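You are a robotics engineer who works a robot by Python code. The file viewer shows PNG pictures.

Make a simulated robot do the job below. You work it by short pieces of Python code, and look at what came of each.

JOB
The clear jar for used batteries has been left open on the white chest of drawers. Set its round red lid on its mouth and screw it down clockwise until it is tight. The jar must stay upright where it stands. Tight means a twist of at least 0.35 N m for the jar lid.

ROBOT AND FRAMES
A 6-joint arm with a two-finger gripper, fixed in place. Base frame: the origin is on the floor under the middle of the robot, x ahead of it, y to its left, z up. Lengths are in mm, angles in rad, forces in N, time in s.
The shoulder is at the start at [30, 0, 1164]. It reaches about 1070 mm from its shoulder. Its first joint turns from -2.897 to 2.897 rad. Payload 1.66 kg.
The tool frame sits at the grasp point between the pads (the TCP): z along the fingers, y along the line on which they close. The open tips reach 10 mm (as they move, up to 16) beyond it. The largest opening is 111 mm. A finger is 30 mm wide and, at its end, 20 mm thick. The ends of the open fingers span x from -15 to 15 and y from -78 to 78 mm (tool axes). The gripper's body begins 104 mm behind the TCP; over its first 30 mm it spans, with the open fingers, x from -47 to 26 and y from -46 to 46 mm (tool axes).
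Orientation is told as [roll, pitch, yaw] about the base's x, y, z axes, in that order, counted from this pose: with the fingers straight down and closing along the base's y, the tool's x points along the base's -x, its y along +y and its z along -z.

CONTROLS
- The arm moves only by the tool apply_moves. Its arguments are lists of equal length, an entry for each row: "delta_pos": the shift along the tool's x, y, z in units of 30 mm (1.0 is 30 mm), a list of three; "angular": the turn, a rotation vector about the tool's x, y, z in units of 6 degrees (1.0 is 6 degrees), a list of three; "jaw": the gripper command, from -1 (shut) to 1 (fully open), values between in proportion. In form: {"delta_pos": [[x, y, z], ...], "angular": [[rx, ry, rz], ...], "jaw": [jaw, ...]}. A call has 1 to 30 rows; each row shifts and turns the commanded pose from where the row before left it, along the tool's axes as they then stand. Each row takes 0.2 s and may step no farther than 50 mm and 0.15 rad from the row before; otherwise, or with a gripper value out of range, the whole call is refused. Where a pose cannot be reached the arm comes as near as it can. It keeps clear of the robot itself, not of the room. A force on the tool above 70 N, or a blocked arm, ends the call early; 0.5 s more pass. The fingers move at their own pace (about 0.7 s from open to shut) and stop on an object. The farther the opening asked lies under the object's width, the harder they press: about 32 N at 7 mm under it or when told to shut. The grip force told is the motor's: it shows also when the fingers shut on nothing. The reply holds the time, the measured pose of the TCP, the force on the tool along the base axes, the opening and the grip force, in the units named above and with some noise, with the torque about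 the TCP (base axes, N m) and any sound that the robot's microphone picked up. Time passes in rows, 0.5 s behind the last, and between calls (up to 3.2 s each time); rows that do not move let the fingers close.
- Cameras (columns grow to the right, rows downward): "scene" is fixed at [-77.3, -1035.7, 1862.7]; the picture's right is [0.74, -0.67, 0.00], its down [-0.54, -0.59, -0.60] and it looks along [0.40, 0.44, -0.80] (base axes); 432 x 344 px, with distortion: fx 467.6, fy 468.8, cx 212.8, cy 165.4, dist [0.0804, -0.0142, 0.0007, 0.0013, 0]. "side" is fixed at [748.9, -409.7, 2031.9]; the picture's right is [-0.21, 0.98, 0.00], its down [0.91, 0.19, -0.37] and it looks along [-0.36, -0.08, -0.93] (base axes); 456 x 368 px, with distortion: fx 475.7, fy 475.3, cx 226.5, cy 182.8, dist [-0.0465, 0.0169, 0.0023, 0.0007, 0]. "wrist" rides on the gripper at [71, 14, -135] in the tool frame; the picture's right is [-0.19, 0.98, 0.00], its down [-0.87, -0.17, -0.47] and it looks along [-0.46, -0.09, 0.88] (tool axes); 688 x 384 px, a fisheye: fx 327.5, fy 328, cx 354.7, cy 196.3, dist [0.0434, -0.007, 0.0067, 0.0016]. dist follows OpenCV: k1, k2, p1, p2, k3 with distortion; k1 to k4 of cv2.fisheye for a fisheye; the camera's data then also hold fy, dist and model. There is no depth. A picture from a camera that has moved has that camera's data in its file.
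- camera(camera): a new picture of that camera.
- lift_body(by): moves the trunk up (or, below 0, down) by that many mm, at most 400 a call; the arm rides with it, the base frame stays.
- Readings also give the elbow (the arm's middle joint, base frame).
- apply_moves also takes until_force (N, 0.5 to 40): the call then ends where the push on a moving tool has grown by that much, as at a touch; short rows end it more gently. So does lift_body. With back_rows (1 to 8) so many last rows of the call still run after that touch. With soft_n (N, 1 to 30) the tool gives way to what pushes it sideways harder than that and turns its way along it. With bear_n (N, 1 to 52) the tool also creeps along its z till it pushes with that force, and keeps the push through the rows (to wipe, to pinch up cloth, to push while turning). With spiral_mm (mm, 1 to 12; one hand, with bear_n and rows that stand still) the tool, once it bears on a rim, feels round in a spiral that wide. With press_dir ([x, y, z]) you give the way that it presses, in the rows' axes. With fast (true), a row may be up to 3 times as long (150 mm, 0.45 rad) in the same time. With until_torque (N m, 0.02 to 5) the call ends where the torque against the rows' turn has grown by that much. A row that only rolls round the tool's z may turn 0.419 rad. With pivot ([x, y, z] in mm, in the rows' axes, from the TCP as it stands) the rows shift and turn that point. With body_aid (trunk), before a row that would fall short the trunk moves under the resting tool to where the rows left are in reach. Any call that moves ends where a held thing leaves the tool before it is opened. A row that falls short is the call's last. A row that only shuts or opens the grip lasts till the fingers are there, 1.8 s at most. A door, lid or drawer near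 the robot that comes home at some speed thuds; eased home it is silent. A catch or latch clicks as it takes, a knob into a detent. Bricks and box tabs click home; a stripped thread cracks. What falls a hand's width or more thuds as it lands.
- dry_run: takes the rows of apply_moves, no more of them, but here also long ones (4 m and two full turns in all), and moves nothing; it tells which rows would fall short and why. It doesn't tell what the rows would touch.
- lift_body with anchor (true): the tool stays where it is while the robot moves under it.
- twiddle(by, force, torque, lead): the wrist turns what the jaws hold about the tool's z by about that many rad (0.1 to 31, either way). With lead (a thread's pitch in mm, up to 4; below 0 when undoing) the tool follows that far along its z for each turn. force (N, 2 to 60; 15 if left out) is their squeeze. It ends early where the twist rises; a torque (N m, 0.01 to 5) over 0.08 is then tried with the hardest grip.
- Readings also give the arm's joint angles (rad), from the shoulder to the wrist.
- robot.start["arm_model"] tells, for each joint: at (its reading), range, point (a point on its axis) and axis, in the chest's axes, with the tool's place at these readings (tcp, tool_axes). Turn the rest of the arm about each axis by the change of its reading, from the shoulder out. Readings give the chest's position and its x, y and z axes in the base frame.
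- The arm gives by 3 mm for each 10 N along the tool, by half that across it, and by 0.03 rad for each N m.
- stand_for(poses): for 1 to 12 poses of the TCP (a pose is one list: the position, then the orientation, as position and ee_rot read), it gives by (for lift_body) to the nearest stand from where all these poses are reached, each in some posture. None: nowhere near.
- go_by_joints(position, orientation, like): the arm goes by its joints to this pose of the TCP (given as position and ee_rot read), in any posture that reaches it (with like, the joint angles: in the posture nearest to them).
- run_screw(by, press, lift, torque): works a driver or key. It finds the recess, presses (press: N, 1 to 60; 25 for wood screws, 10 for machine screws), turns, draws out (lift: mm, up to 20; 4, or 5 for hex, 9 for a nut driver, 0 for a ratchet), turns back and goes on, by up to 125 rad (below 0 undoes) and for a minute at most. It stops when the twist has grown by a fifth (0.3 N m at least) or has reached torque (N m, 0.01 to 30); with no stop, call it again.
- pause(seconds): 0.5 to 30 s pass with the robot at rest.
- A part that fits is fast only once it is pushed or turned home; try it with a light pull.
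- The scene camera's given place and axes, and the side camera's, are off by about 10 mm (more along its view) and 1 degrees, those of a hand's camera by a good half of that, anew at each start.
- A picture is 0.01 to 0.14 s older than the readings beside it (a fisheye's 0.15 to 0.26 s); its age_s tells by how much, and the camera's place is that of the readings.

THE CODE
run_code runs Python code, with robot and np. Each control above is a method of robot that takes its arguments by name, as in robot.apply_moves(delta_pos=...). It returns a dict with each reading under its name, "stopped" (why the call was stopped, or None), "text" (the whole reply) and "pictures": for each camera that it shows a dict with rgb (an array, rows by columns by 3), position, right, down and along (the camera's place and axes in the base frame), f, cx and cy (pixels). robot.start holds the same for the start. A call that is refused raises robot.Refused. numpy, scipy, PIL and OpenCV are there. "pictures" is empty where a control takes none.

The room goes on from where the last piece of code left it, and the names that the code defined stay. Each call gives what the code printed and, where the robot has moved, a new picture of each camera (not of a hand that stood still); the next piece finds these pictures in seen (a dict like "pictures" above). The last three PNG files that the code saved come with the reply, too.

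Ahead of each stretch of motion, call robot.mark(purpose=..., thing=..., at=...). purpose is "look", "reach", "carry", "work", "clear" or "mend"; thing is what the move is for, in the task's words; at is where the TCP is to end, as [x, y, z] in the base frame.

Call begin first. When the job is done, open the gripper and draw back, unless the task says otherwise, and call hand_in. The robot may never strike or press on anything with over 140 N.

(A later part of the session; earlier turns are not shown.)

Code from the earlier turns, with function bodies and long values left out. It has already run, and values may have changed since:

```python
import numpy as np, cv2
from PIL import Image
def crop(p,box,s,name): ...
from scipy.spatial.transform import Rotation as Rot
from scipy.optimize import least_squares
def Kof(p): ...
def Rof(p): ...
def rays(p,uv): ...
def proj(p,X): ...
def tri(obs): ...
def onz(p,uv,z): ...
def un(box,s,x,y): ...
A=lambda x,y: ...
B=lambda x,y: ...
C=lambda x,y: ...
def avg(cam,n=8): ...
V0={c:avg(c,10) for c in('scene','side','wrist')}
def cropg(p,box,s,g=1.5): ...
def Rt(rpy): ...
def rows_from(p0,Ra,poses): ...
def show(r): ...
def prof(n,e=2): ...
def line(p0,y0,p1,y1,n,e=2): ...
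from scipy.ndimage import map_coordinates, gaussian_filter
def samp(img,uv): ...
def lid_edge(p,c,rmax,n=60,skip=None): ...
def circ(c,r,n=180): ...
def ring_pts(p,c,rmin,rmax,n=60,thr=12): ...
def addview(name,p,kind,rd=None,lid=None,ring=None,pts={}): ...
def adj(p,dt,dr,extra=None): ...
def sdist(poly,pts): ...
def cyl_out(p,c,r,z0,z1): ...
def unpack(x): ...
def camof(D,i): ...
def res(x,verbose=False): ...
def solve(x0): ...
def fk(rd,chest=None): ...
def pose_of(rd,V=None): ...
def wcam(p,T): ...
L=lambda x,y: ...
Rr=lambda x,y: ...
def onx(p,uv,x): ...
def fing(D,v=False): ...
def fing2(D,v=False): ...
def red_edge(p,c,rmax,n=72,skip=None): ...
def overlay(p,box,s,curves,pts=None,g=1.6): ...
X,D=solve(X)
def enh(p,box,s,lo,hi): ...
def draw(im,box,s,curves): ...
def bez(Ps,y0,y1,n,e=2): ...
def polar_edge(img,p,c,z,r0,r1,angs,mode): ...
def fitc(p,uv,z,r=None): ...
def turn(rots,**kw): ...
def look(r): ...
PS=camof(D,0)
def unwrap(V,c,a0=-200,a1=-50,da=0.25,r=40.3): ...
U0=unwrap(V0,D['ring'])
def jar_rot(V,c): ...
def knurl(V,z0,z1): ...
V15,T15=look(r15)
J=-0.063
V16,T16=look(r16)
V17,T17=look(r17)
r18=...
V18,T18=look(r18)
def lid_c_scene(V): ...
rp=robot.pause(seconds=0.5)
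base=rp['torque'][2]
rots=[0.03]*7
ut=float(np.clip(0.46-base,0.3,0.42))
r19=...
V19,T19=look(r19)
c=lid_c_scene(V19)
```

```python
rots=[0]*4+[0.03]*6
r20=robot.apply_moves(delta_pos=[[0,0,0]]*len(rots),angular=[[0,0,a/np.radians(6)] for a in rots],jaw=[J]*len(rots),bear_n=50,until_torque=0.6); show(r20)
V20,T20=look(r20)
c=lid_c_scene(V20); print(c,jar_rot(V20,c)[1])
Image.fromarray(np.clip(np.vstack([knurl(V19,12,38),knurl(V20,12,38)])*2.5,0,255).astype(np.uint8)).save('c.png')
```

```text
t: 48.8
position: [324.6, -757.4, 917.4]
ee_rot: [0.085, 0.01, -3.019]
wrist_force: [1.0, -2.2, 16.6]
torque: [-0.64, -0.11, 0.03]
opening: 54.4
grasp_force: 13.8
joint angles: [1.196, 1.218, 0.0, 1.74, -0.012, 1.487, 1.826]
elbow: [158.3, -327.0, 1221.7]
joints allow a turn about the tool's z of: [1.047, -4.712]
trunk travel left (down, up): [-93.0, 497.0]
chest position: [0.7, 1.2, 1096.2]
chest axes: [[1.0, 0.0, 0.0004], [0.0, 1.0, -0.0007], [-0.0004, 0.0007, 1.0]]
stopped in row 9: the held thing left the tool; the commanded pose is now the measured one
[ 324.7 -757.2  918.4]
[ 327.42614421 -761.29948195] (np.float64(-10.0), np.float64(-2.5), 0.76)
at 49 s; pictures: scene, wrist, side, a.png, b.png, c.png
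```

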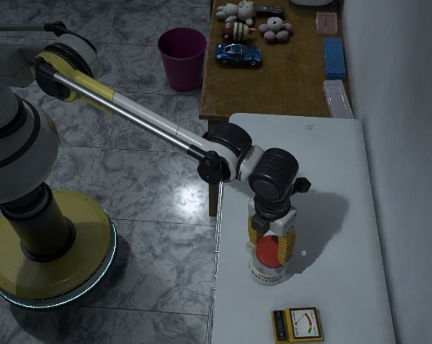

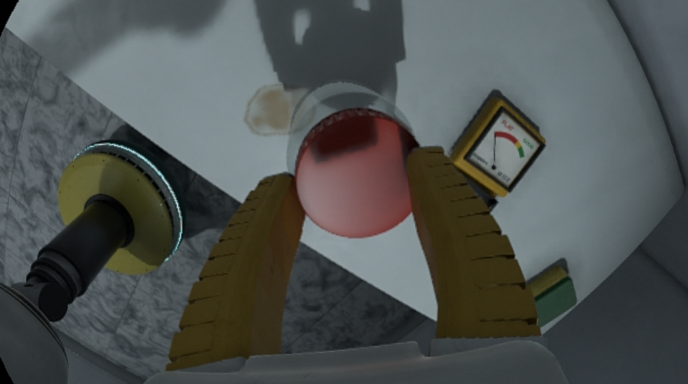

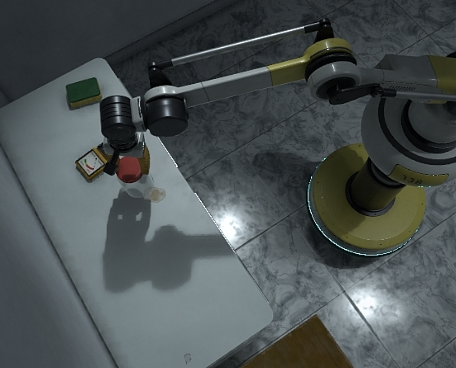

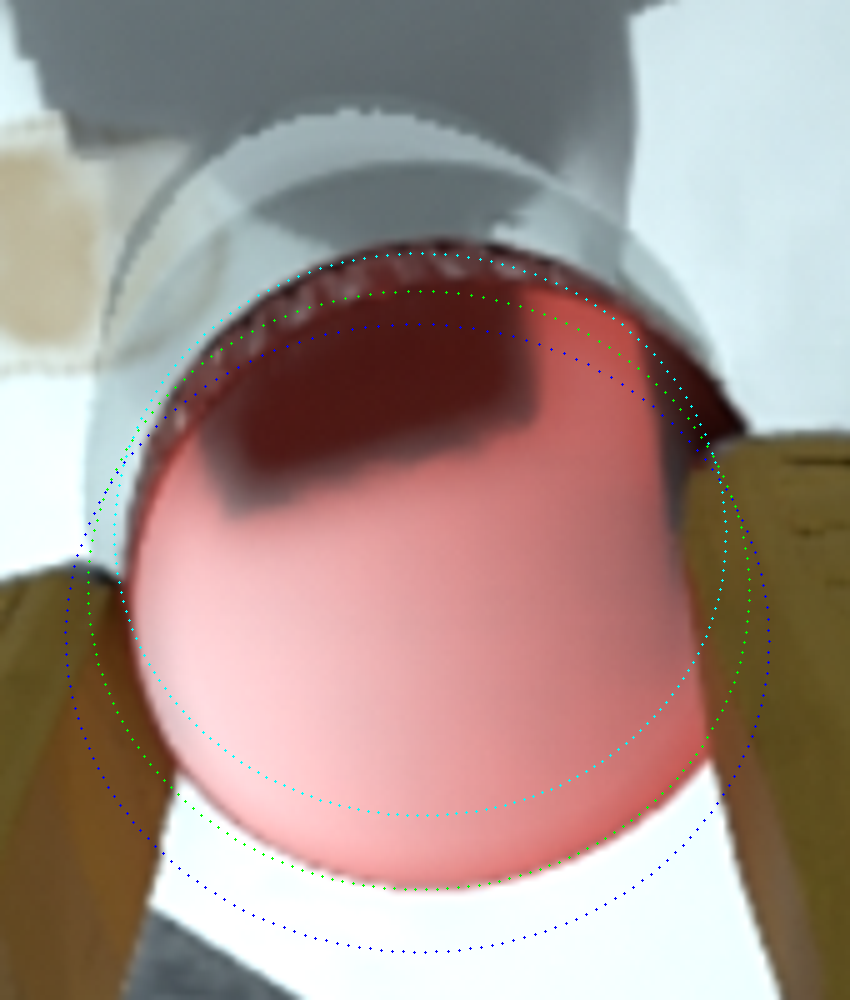

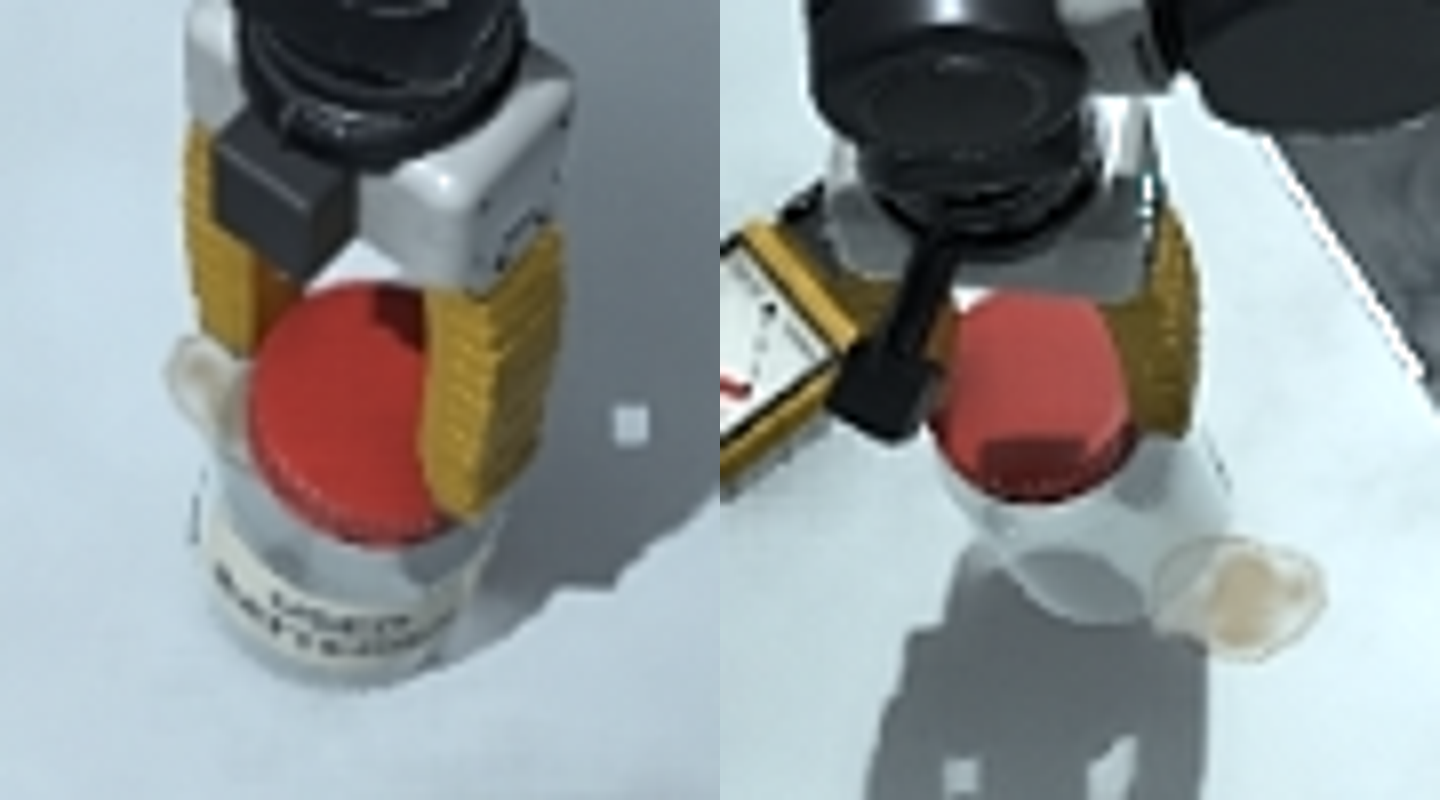

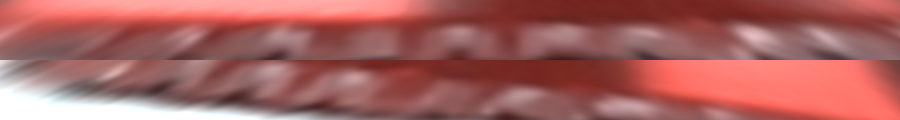

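```python
p0=T20[0]; Rs=T20[1]
Re=Rt([0,0,-3.02]); rv=Rot.from_matrix(Rs.T@Re).as_rotvec()
offs=[(0,0,3),(-.3,1,6),(-1,3,8),(-1.7,5,9.5),(-2.3,7,11),(-2.6,8,13),(-2.6,8,16),(-2.6,8,21),(-2.6,8,28),(-2.6,8,36)]
fr=[0,0,0,0,0,0,0.1,0.35,0.7,1]
poses=[(p0+o,Rs@Rot.from_rotvec(rv*f).as_matrix()) for o,f in zip(offs,fr)]
dp,an=rows_from(p0,Rs,poses)
robot.mark(purpose='mend',thing='clear jar',at=list(map(float,np.round(p0+[-2.6,8,29]))))
r21=robot.apply_moves(delta_pos=dp,angular=an,jaw=[J]*len(dp)); show(r21)
V21,T21=look(r21)
c=lid_c_scene(V21); print(c,jar_rot(V21,c)[1])
```

```text
t: 50.1
position: [321.1, -750.0, 924.5]
ee_rot: [0.052, 0.009, -3.019]
wrist_force: [0.1, 0.3, 0.5]
torque: [0.01, -0.02, -0.03]
opening: 66.7
grasp_force: 2.2
joint angles: [1.199, 1.21, 0.0, 1.728, -0.005, 1.518, 1.822]
elbow: [159.4, -323.9, 1227.2]
joints allow a turn about the tool's z of: [1.047, -4.712]
trunk travel left (down, up): [-93.0, 497.0]
chest position: [-0.6, -0.2, 1094.9]
chest axes: [[1.0, 0.0, 0.0001], [0.0, 1.0, -0.0001], [-0.0001, 0.0001, 1.0]]
stopped in row 6: the held thing left the tool; the commanded pose is now the measured one
[ 321.4 -750.2  923.7]
[ 325.31533652 -748.13638308] (np.float64(-5.5), np.float64(0.5), 0.82)
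at 50 s; pictures: scene, wrist, side, a.png, b.png
```

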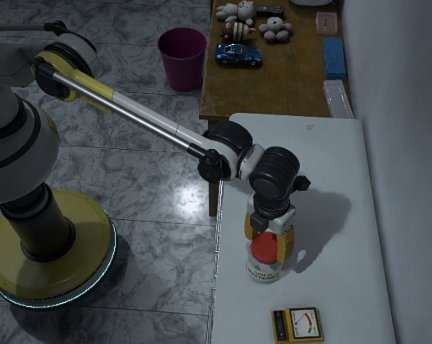

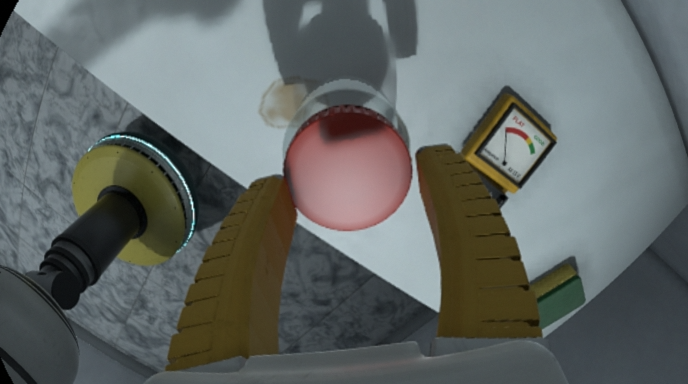

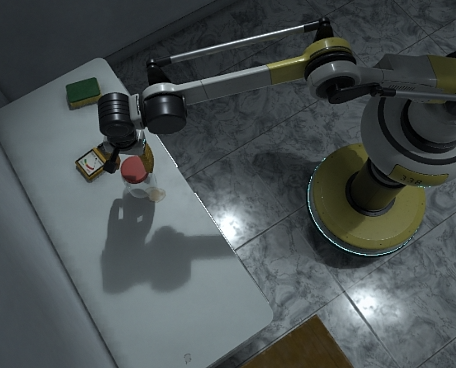

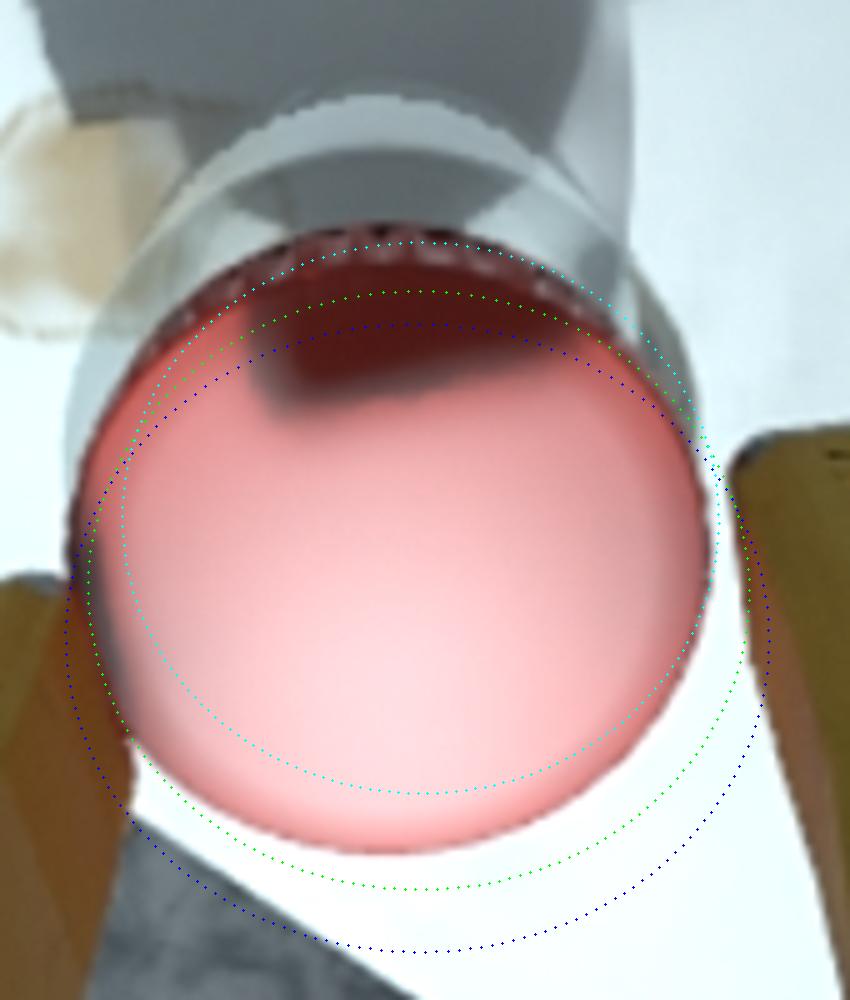

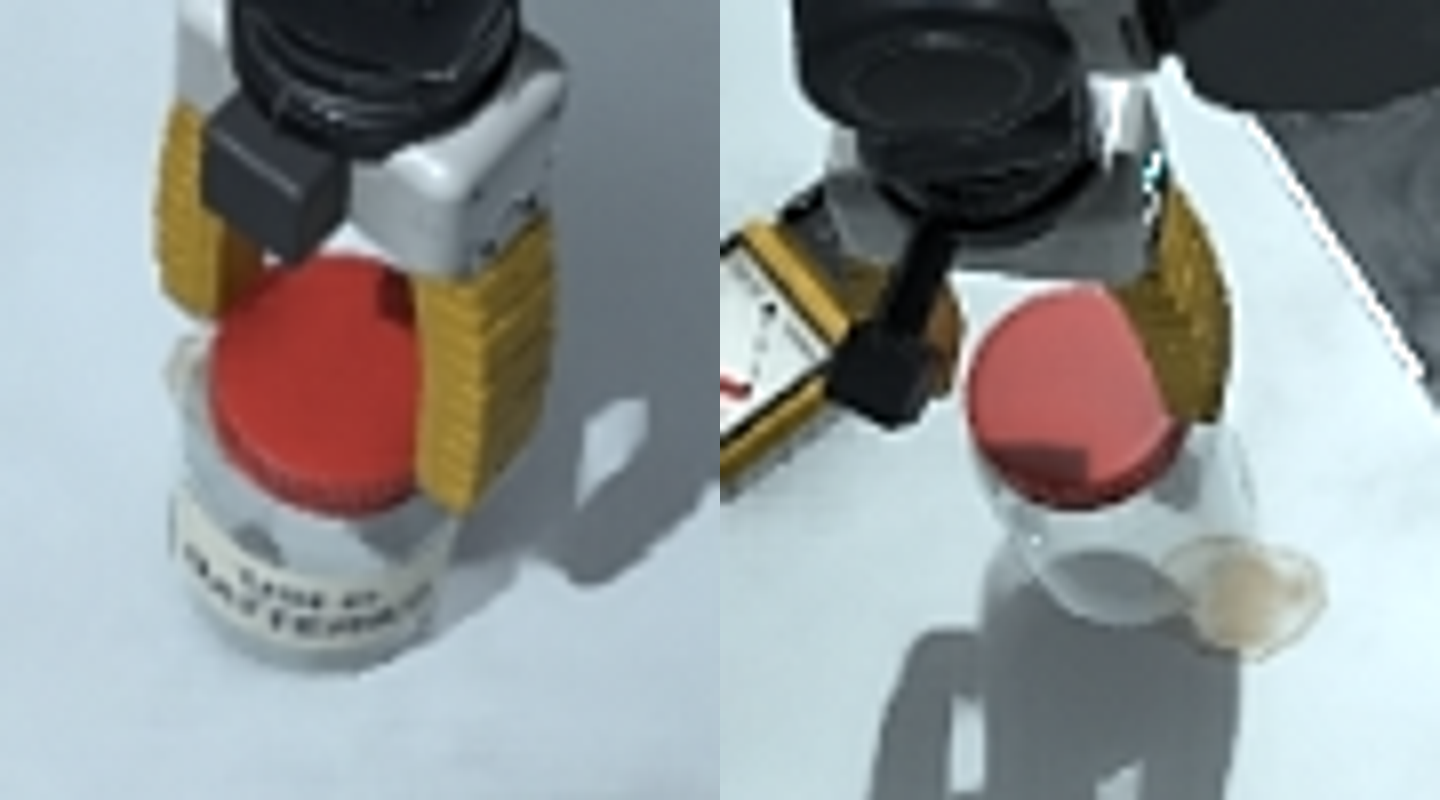

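```python
def lid_world(V,T):
    p=adj(wcam(V['wrist'],T),D['wrist'][:3],D['wrist'][3:]/1000)
    c=lid_c_scene(V)
    f=V['wrist']['f32']
    e=polar_edge(f,p,c,902,31,40,np.arange(150,205,3),'rg')
    e2=polar_edge(f,p,c,886,32,39,np.arange(-50,40,4),'gb')
    s=least_squares(lambda x:np.r_[np.linalg.norm(onz(p,e,x[2]+15.5)[:,:2]-x[:2],axis=1)-35.6,np.linalg.norm(onz(p,e2,x[2])[:,:2]-x[:2],axis=1)-35.5],[*c,886],loss='soft_l1',f_scale=.2)
    return p,s.x
ims=[];prof_=[]
for n,V,T in(('15',V15,T15),('16',V16,T16),('17',V17,T17),('18',V18,T18),('19',V19,T19),('21',V21,T21)):
    p,x=lid_world(V,T)
    A_=np.radians(np.arange(-45,45,0.1)); Z=np.linspace(x[2]+22,x[2]-3,60)
    aa,zz=np.meshgrid(A_,Z)
    uv=proj(p,np.c_[x[0]+35.3*np.cos(aa.ravel()),x[1]+35.3*np.sin(aa.ravel()),zz.ravel()])
    U=np.stack([map_coordinates(V['wrist']['f32'][...,k],[uv[:,1],uv[:,0]],order=3).reshape(aa.shape) for k in range(3)],-1)
    ims.append(U)
    g=U[22:40,:,1].mean(0); g=g-gaussian_filter(g,60); w=np.hanning(900)
    best=[(abs((g*w*np.exp(-1j*N*A_)).sum()),N) for N in range(30,70)]; N=max(best)[1]
    c=lid_c_scene(V)
    print(n,np.round(x,1),N,[round(-np.degrees(np.angle((g*w*np.exp(-1j*M*A_)).sum()))/M,1) for M in(40,42,44)],'jar',jar_rot(V,c)[1][0])
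Image.fromarray(np.clip(np.vstack(ims)*2.5,0,255).astype(np.uint8)).save('a.png')
Image.fromarray(np.clip(np.vstack([U0]+[unwrap(V,lid_c_scene(V)) for V in(V16,V18,V19,V21)])*1.8,0,255).astype(np.uint8)).save('b.png')
```

```text
15 [ 325.4 -755.6  888.4] 40 [np.float64(3.8), np.float64(4.0), np.float64(-3.5)] jar 6.25
16 [ 324.3 -755.2  888.2] 40 [np.float64(3.3), np.float64(3.3), np.float64(3.8)] jar 6.75
17 [ 324.4 -756.1  887. ] 40 [np.float64(3.6), np.float64(3.5), np.float64(3.8)] jar 6.25
18 [ 324.4 -755.8  887.1] 40 [np.float64(3.0), np.float64(3.2), np.float64(3.7)] jar 2.25
19 [ 324.6 -755.6  888.3] 40 [np.float64(1.3), np.float64(1.4), np.float64(1.7)] jar 1.75
21 [ 324.9 -748.4  888.7] 40 [np.float64(-4.4), np.float64(-4.0), np.float64(-3.7)] jar -5.5
at 50 s; pictures: a.png, b.png
```

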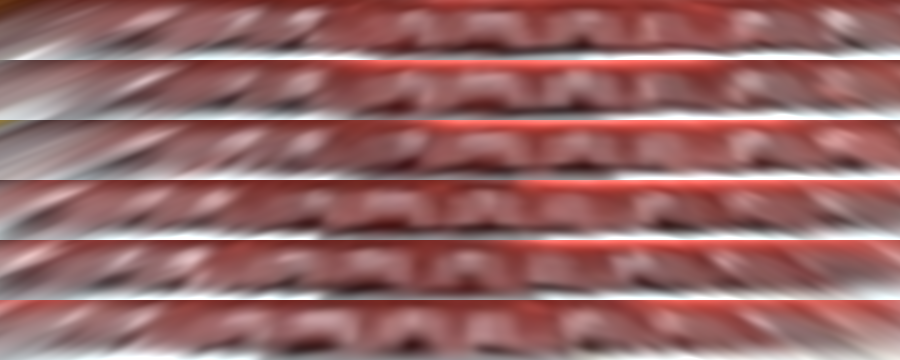

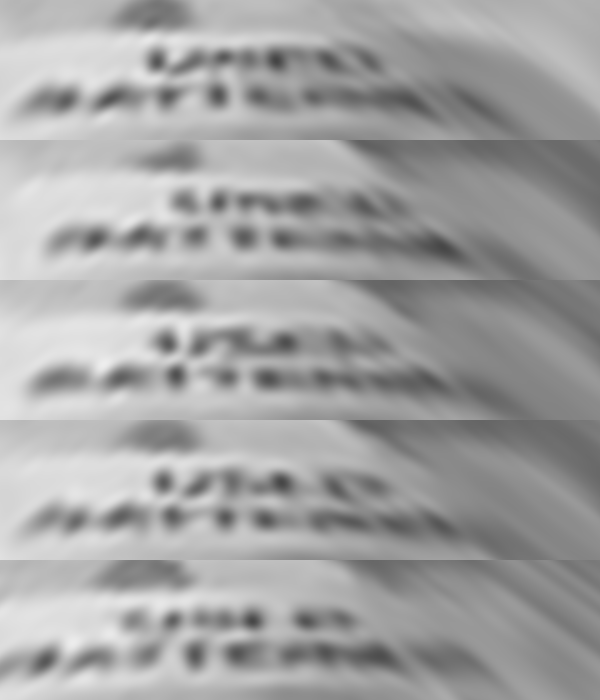

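```python
p0=T21[0]; Rs=T21[1]; Re=Rt([0,0,-3.02]); rv=Rot.from_matrix(Rs.T@Re).as_rotvec()
end=p0+[-45,120,110]
pp=bez([p0,p0+[0,2,60],p0+[-20,55,100],end],0,0,8,2)
poses=[(q,Rs@Rot.from_rotvec(rv*f).as_matrix()) for (q,_),f in zip(pp,prof(8,2))]
dp,an=rows_from(p0,Rs,poses); jw=[0.4,0.6,0.8]+[1]*5
dr=robot.dry_run(delta_pos=dp,angular=an,jaw=jw)['text'];print(dr)
if 'every row' in dr:
    robot.mark(purpose='clear',thing='round red lid',at=list(map(float,np.round(end))))
    r22=robot.apply_moves(delta_pos=dp,angular=an,jaw=jw); show(r22)
    V22={c:avg(c,8) for c in('wrist','scene','side')}
    c=lid_c_scene(V22); print(c,jar_rot(V22,c)[1])
    a=Image.new('RGB',(1400,1400))
    a.paste(cropg(V0['scene'],(235,225,305,295),10),(0,0)); a.paste(cropg(V22['scene'],(235,225,305,295),10),(700,0))
    a.paste(cropg(V0['side'],(108,148,178,218),10),(0,700)); a.paste(cropg(V22['side'],(108,148,178,218),10),(700,700)); a.save('a.png')
    cropg(V22['wrist'],(420,0,640,160),5,1.7).save('b.png')
```

```text
every row is in reach
t: 52.2
position: [275.9, -630.6, 1033.7]
ee_rot: [0.004, 0.002, -3.02]
wrist_force: [-0.5, -0.8, 0.2]
torque: [-0.01, -0.01, -0.01]
opening: 110.9
grasp_force: 0.1
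joint angles: [1.199, 0.707, 0.0, 1.852, 0.002, 1.567, 1.82]
elbow: [116.7, -226.7, 1382.8]
joints allow a turn about the tool's z of: [1.047, -4.712]
trunk travel left (down, up): [-93.0, 497.0]
chest position: [-0.5, -0.3, 1094.9]
chest axes: [[1.0, 0.0, -0.0001], [0.0, 1.0, 0.0], [0.0001, 0.0, 1.0]]
[ 325.60357733 -749.82975242] (np.float64(-4.75), np.float64(1.0), 0.79)
at 52 s; pictures: scene, wrist, side, a.png, b.png
```

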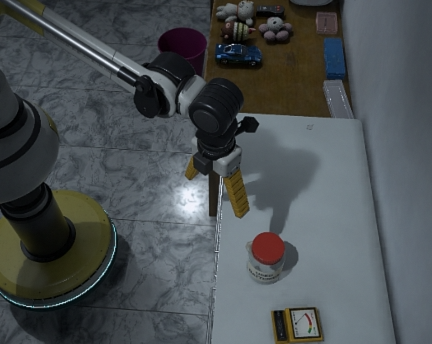

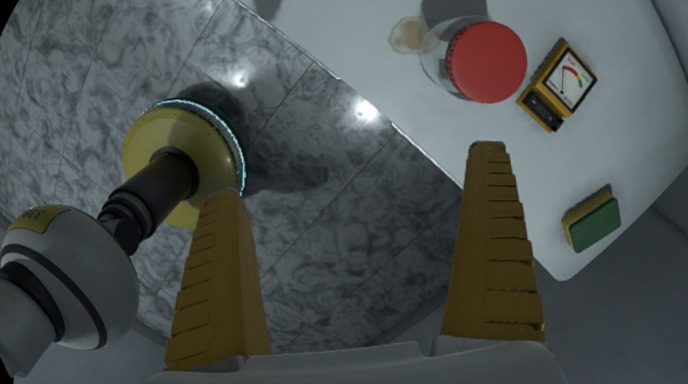

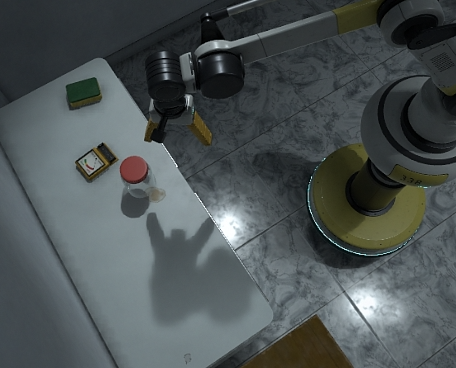

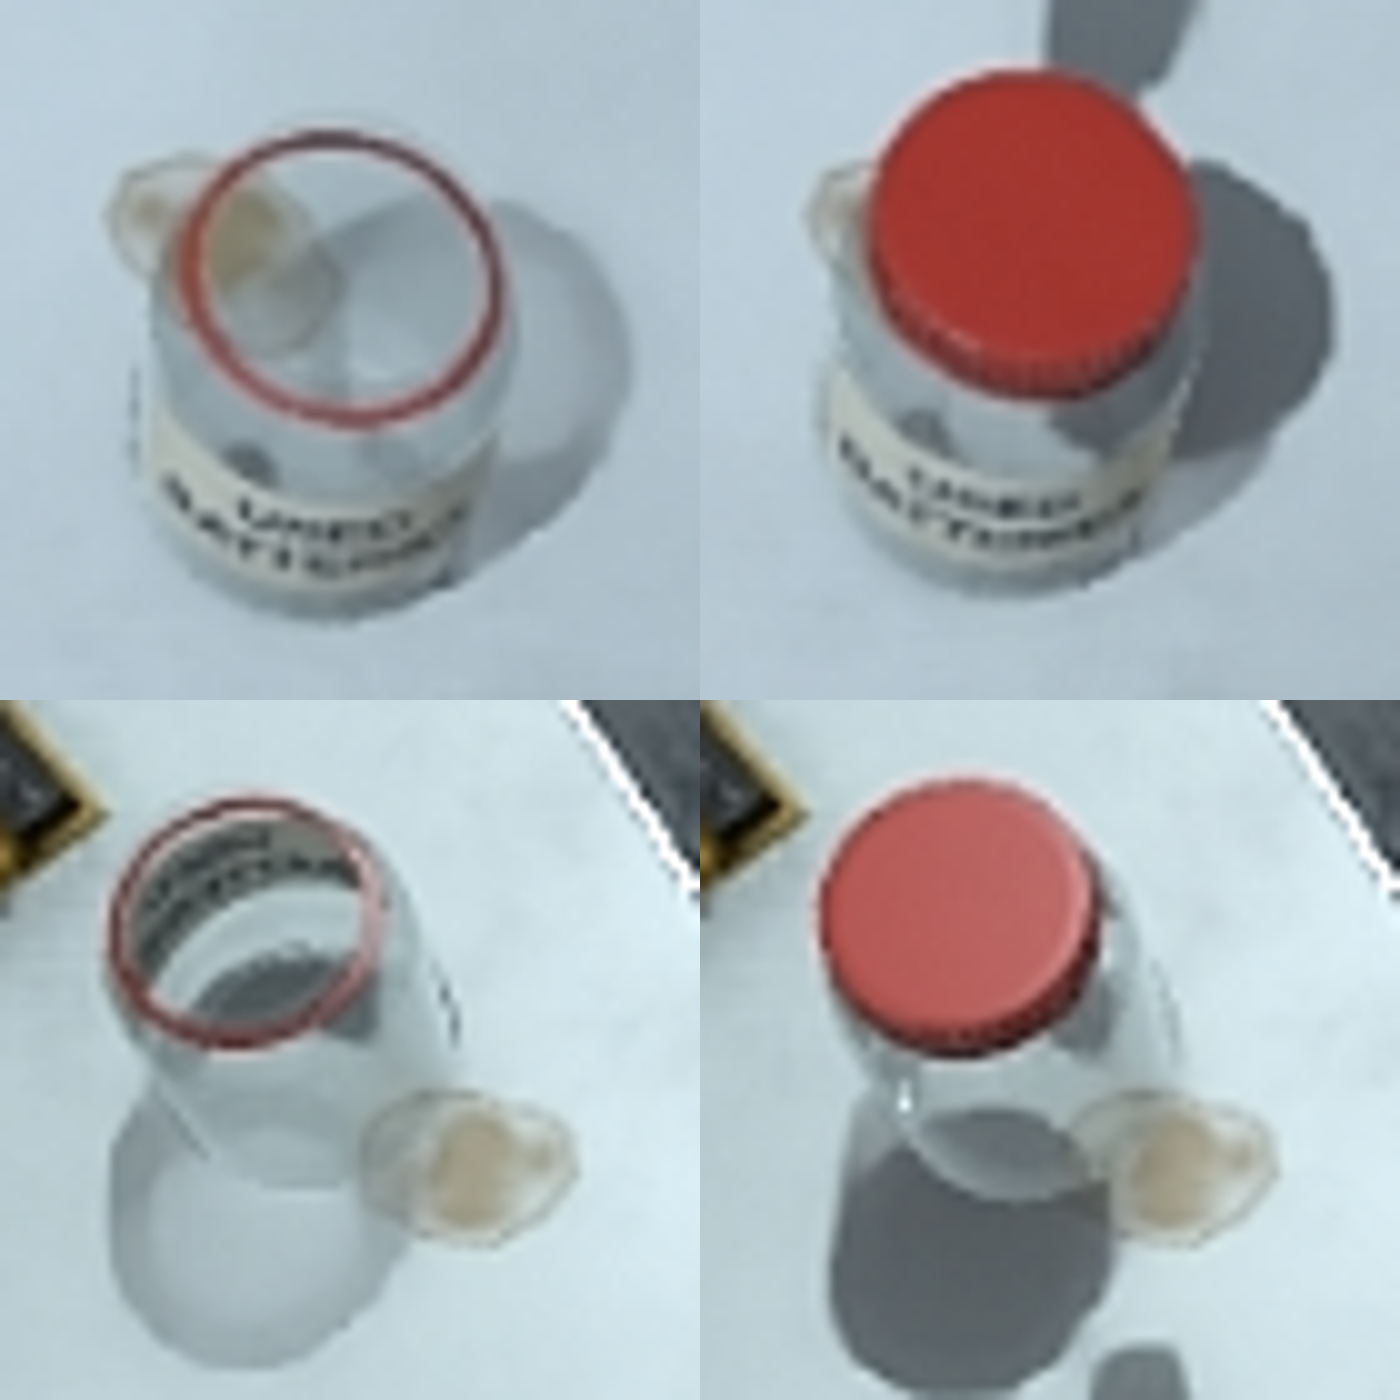

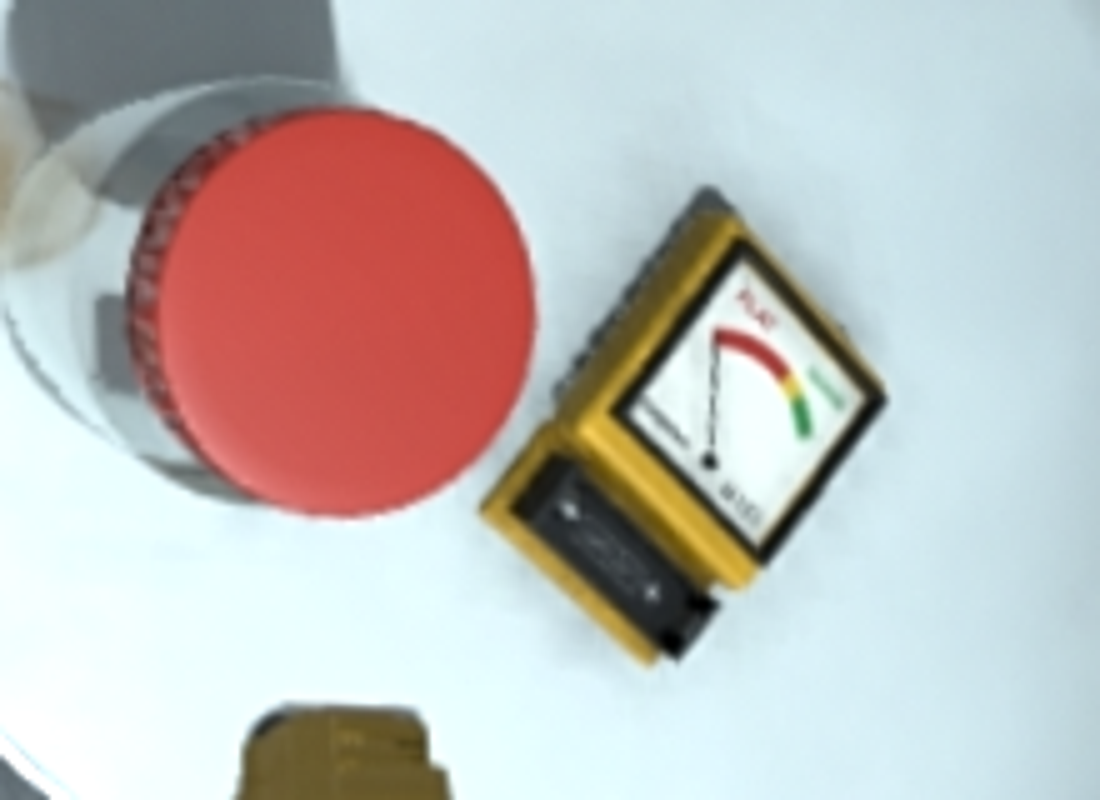

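Request:
hand_in()

```text
Handed in.
```

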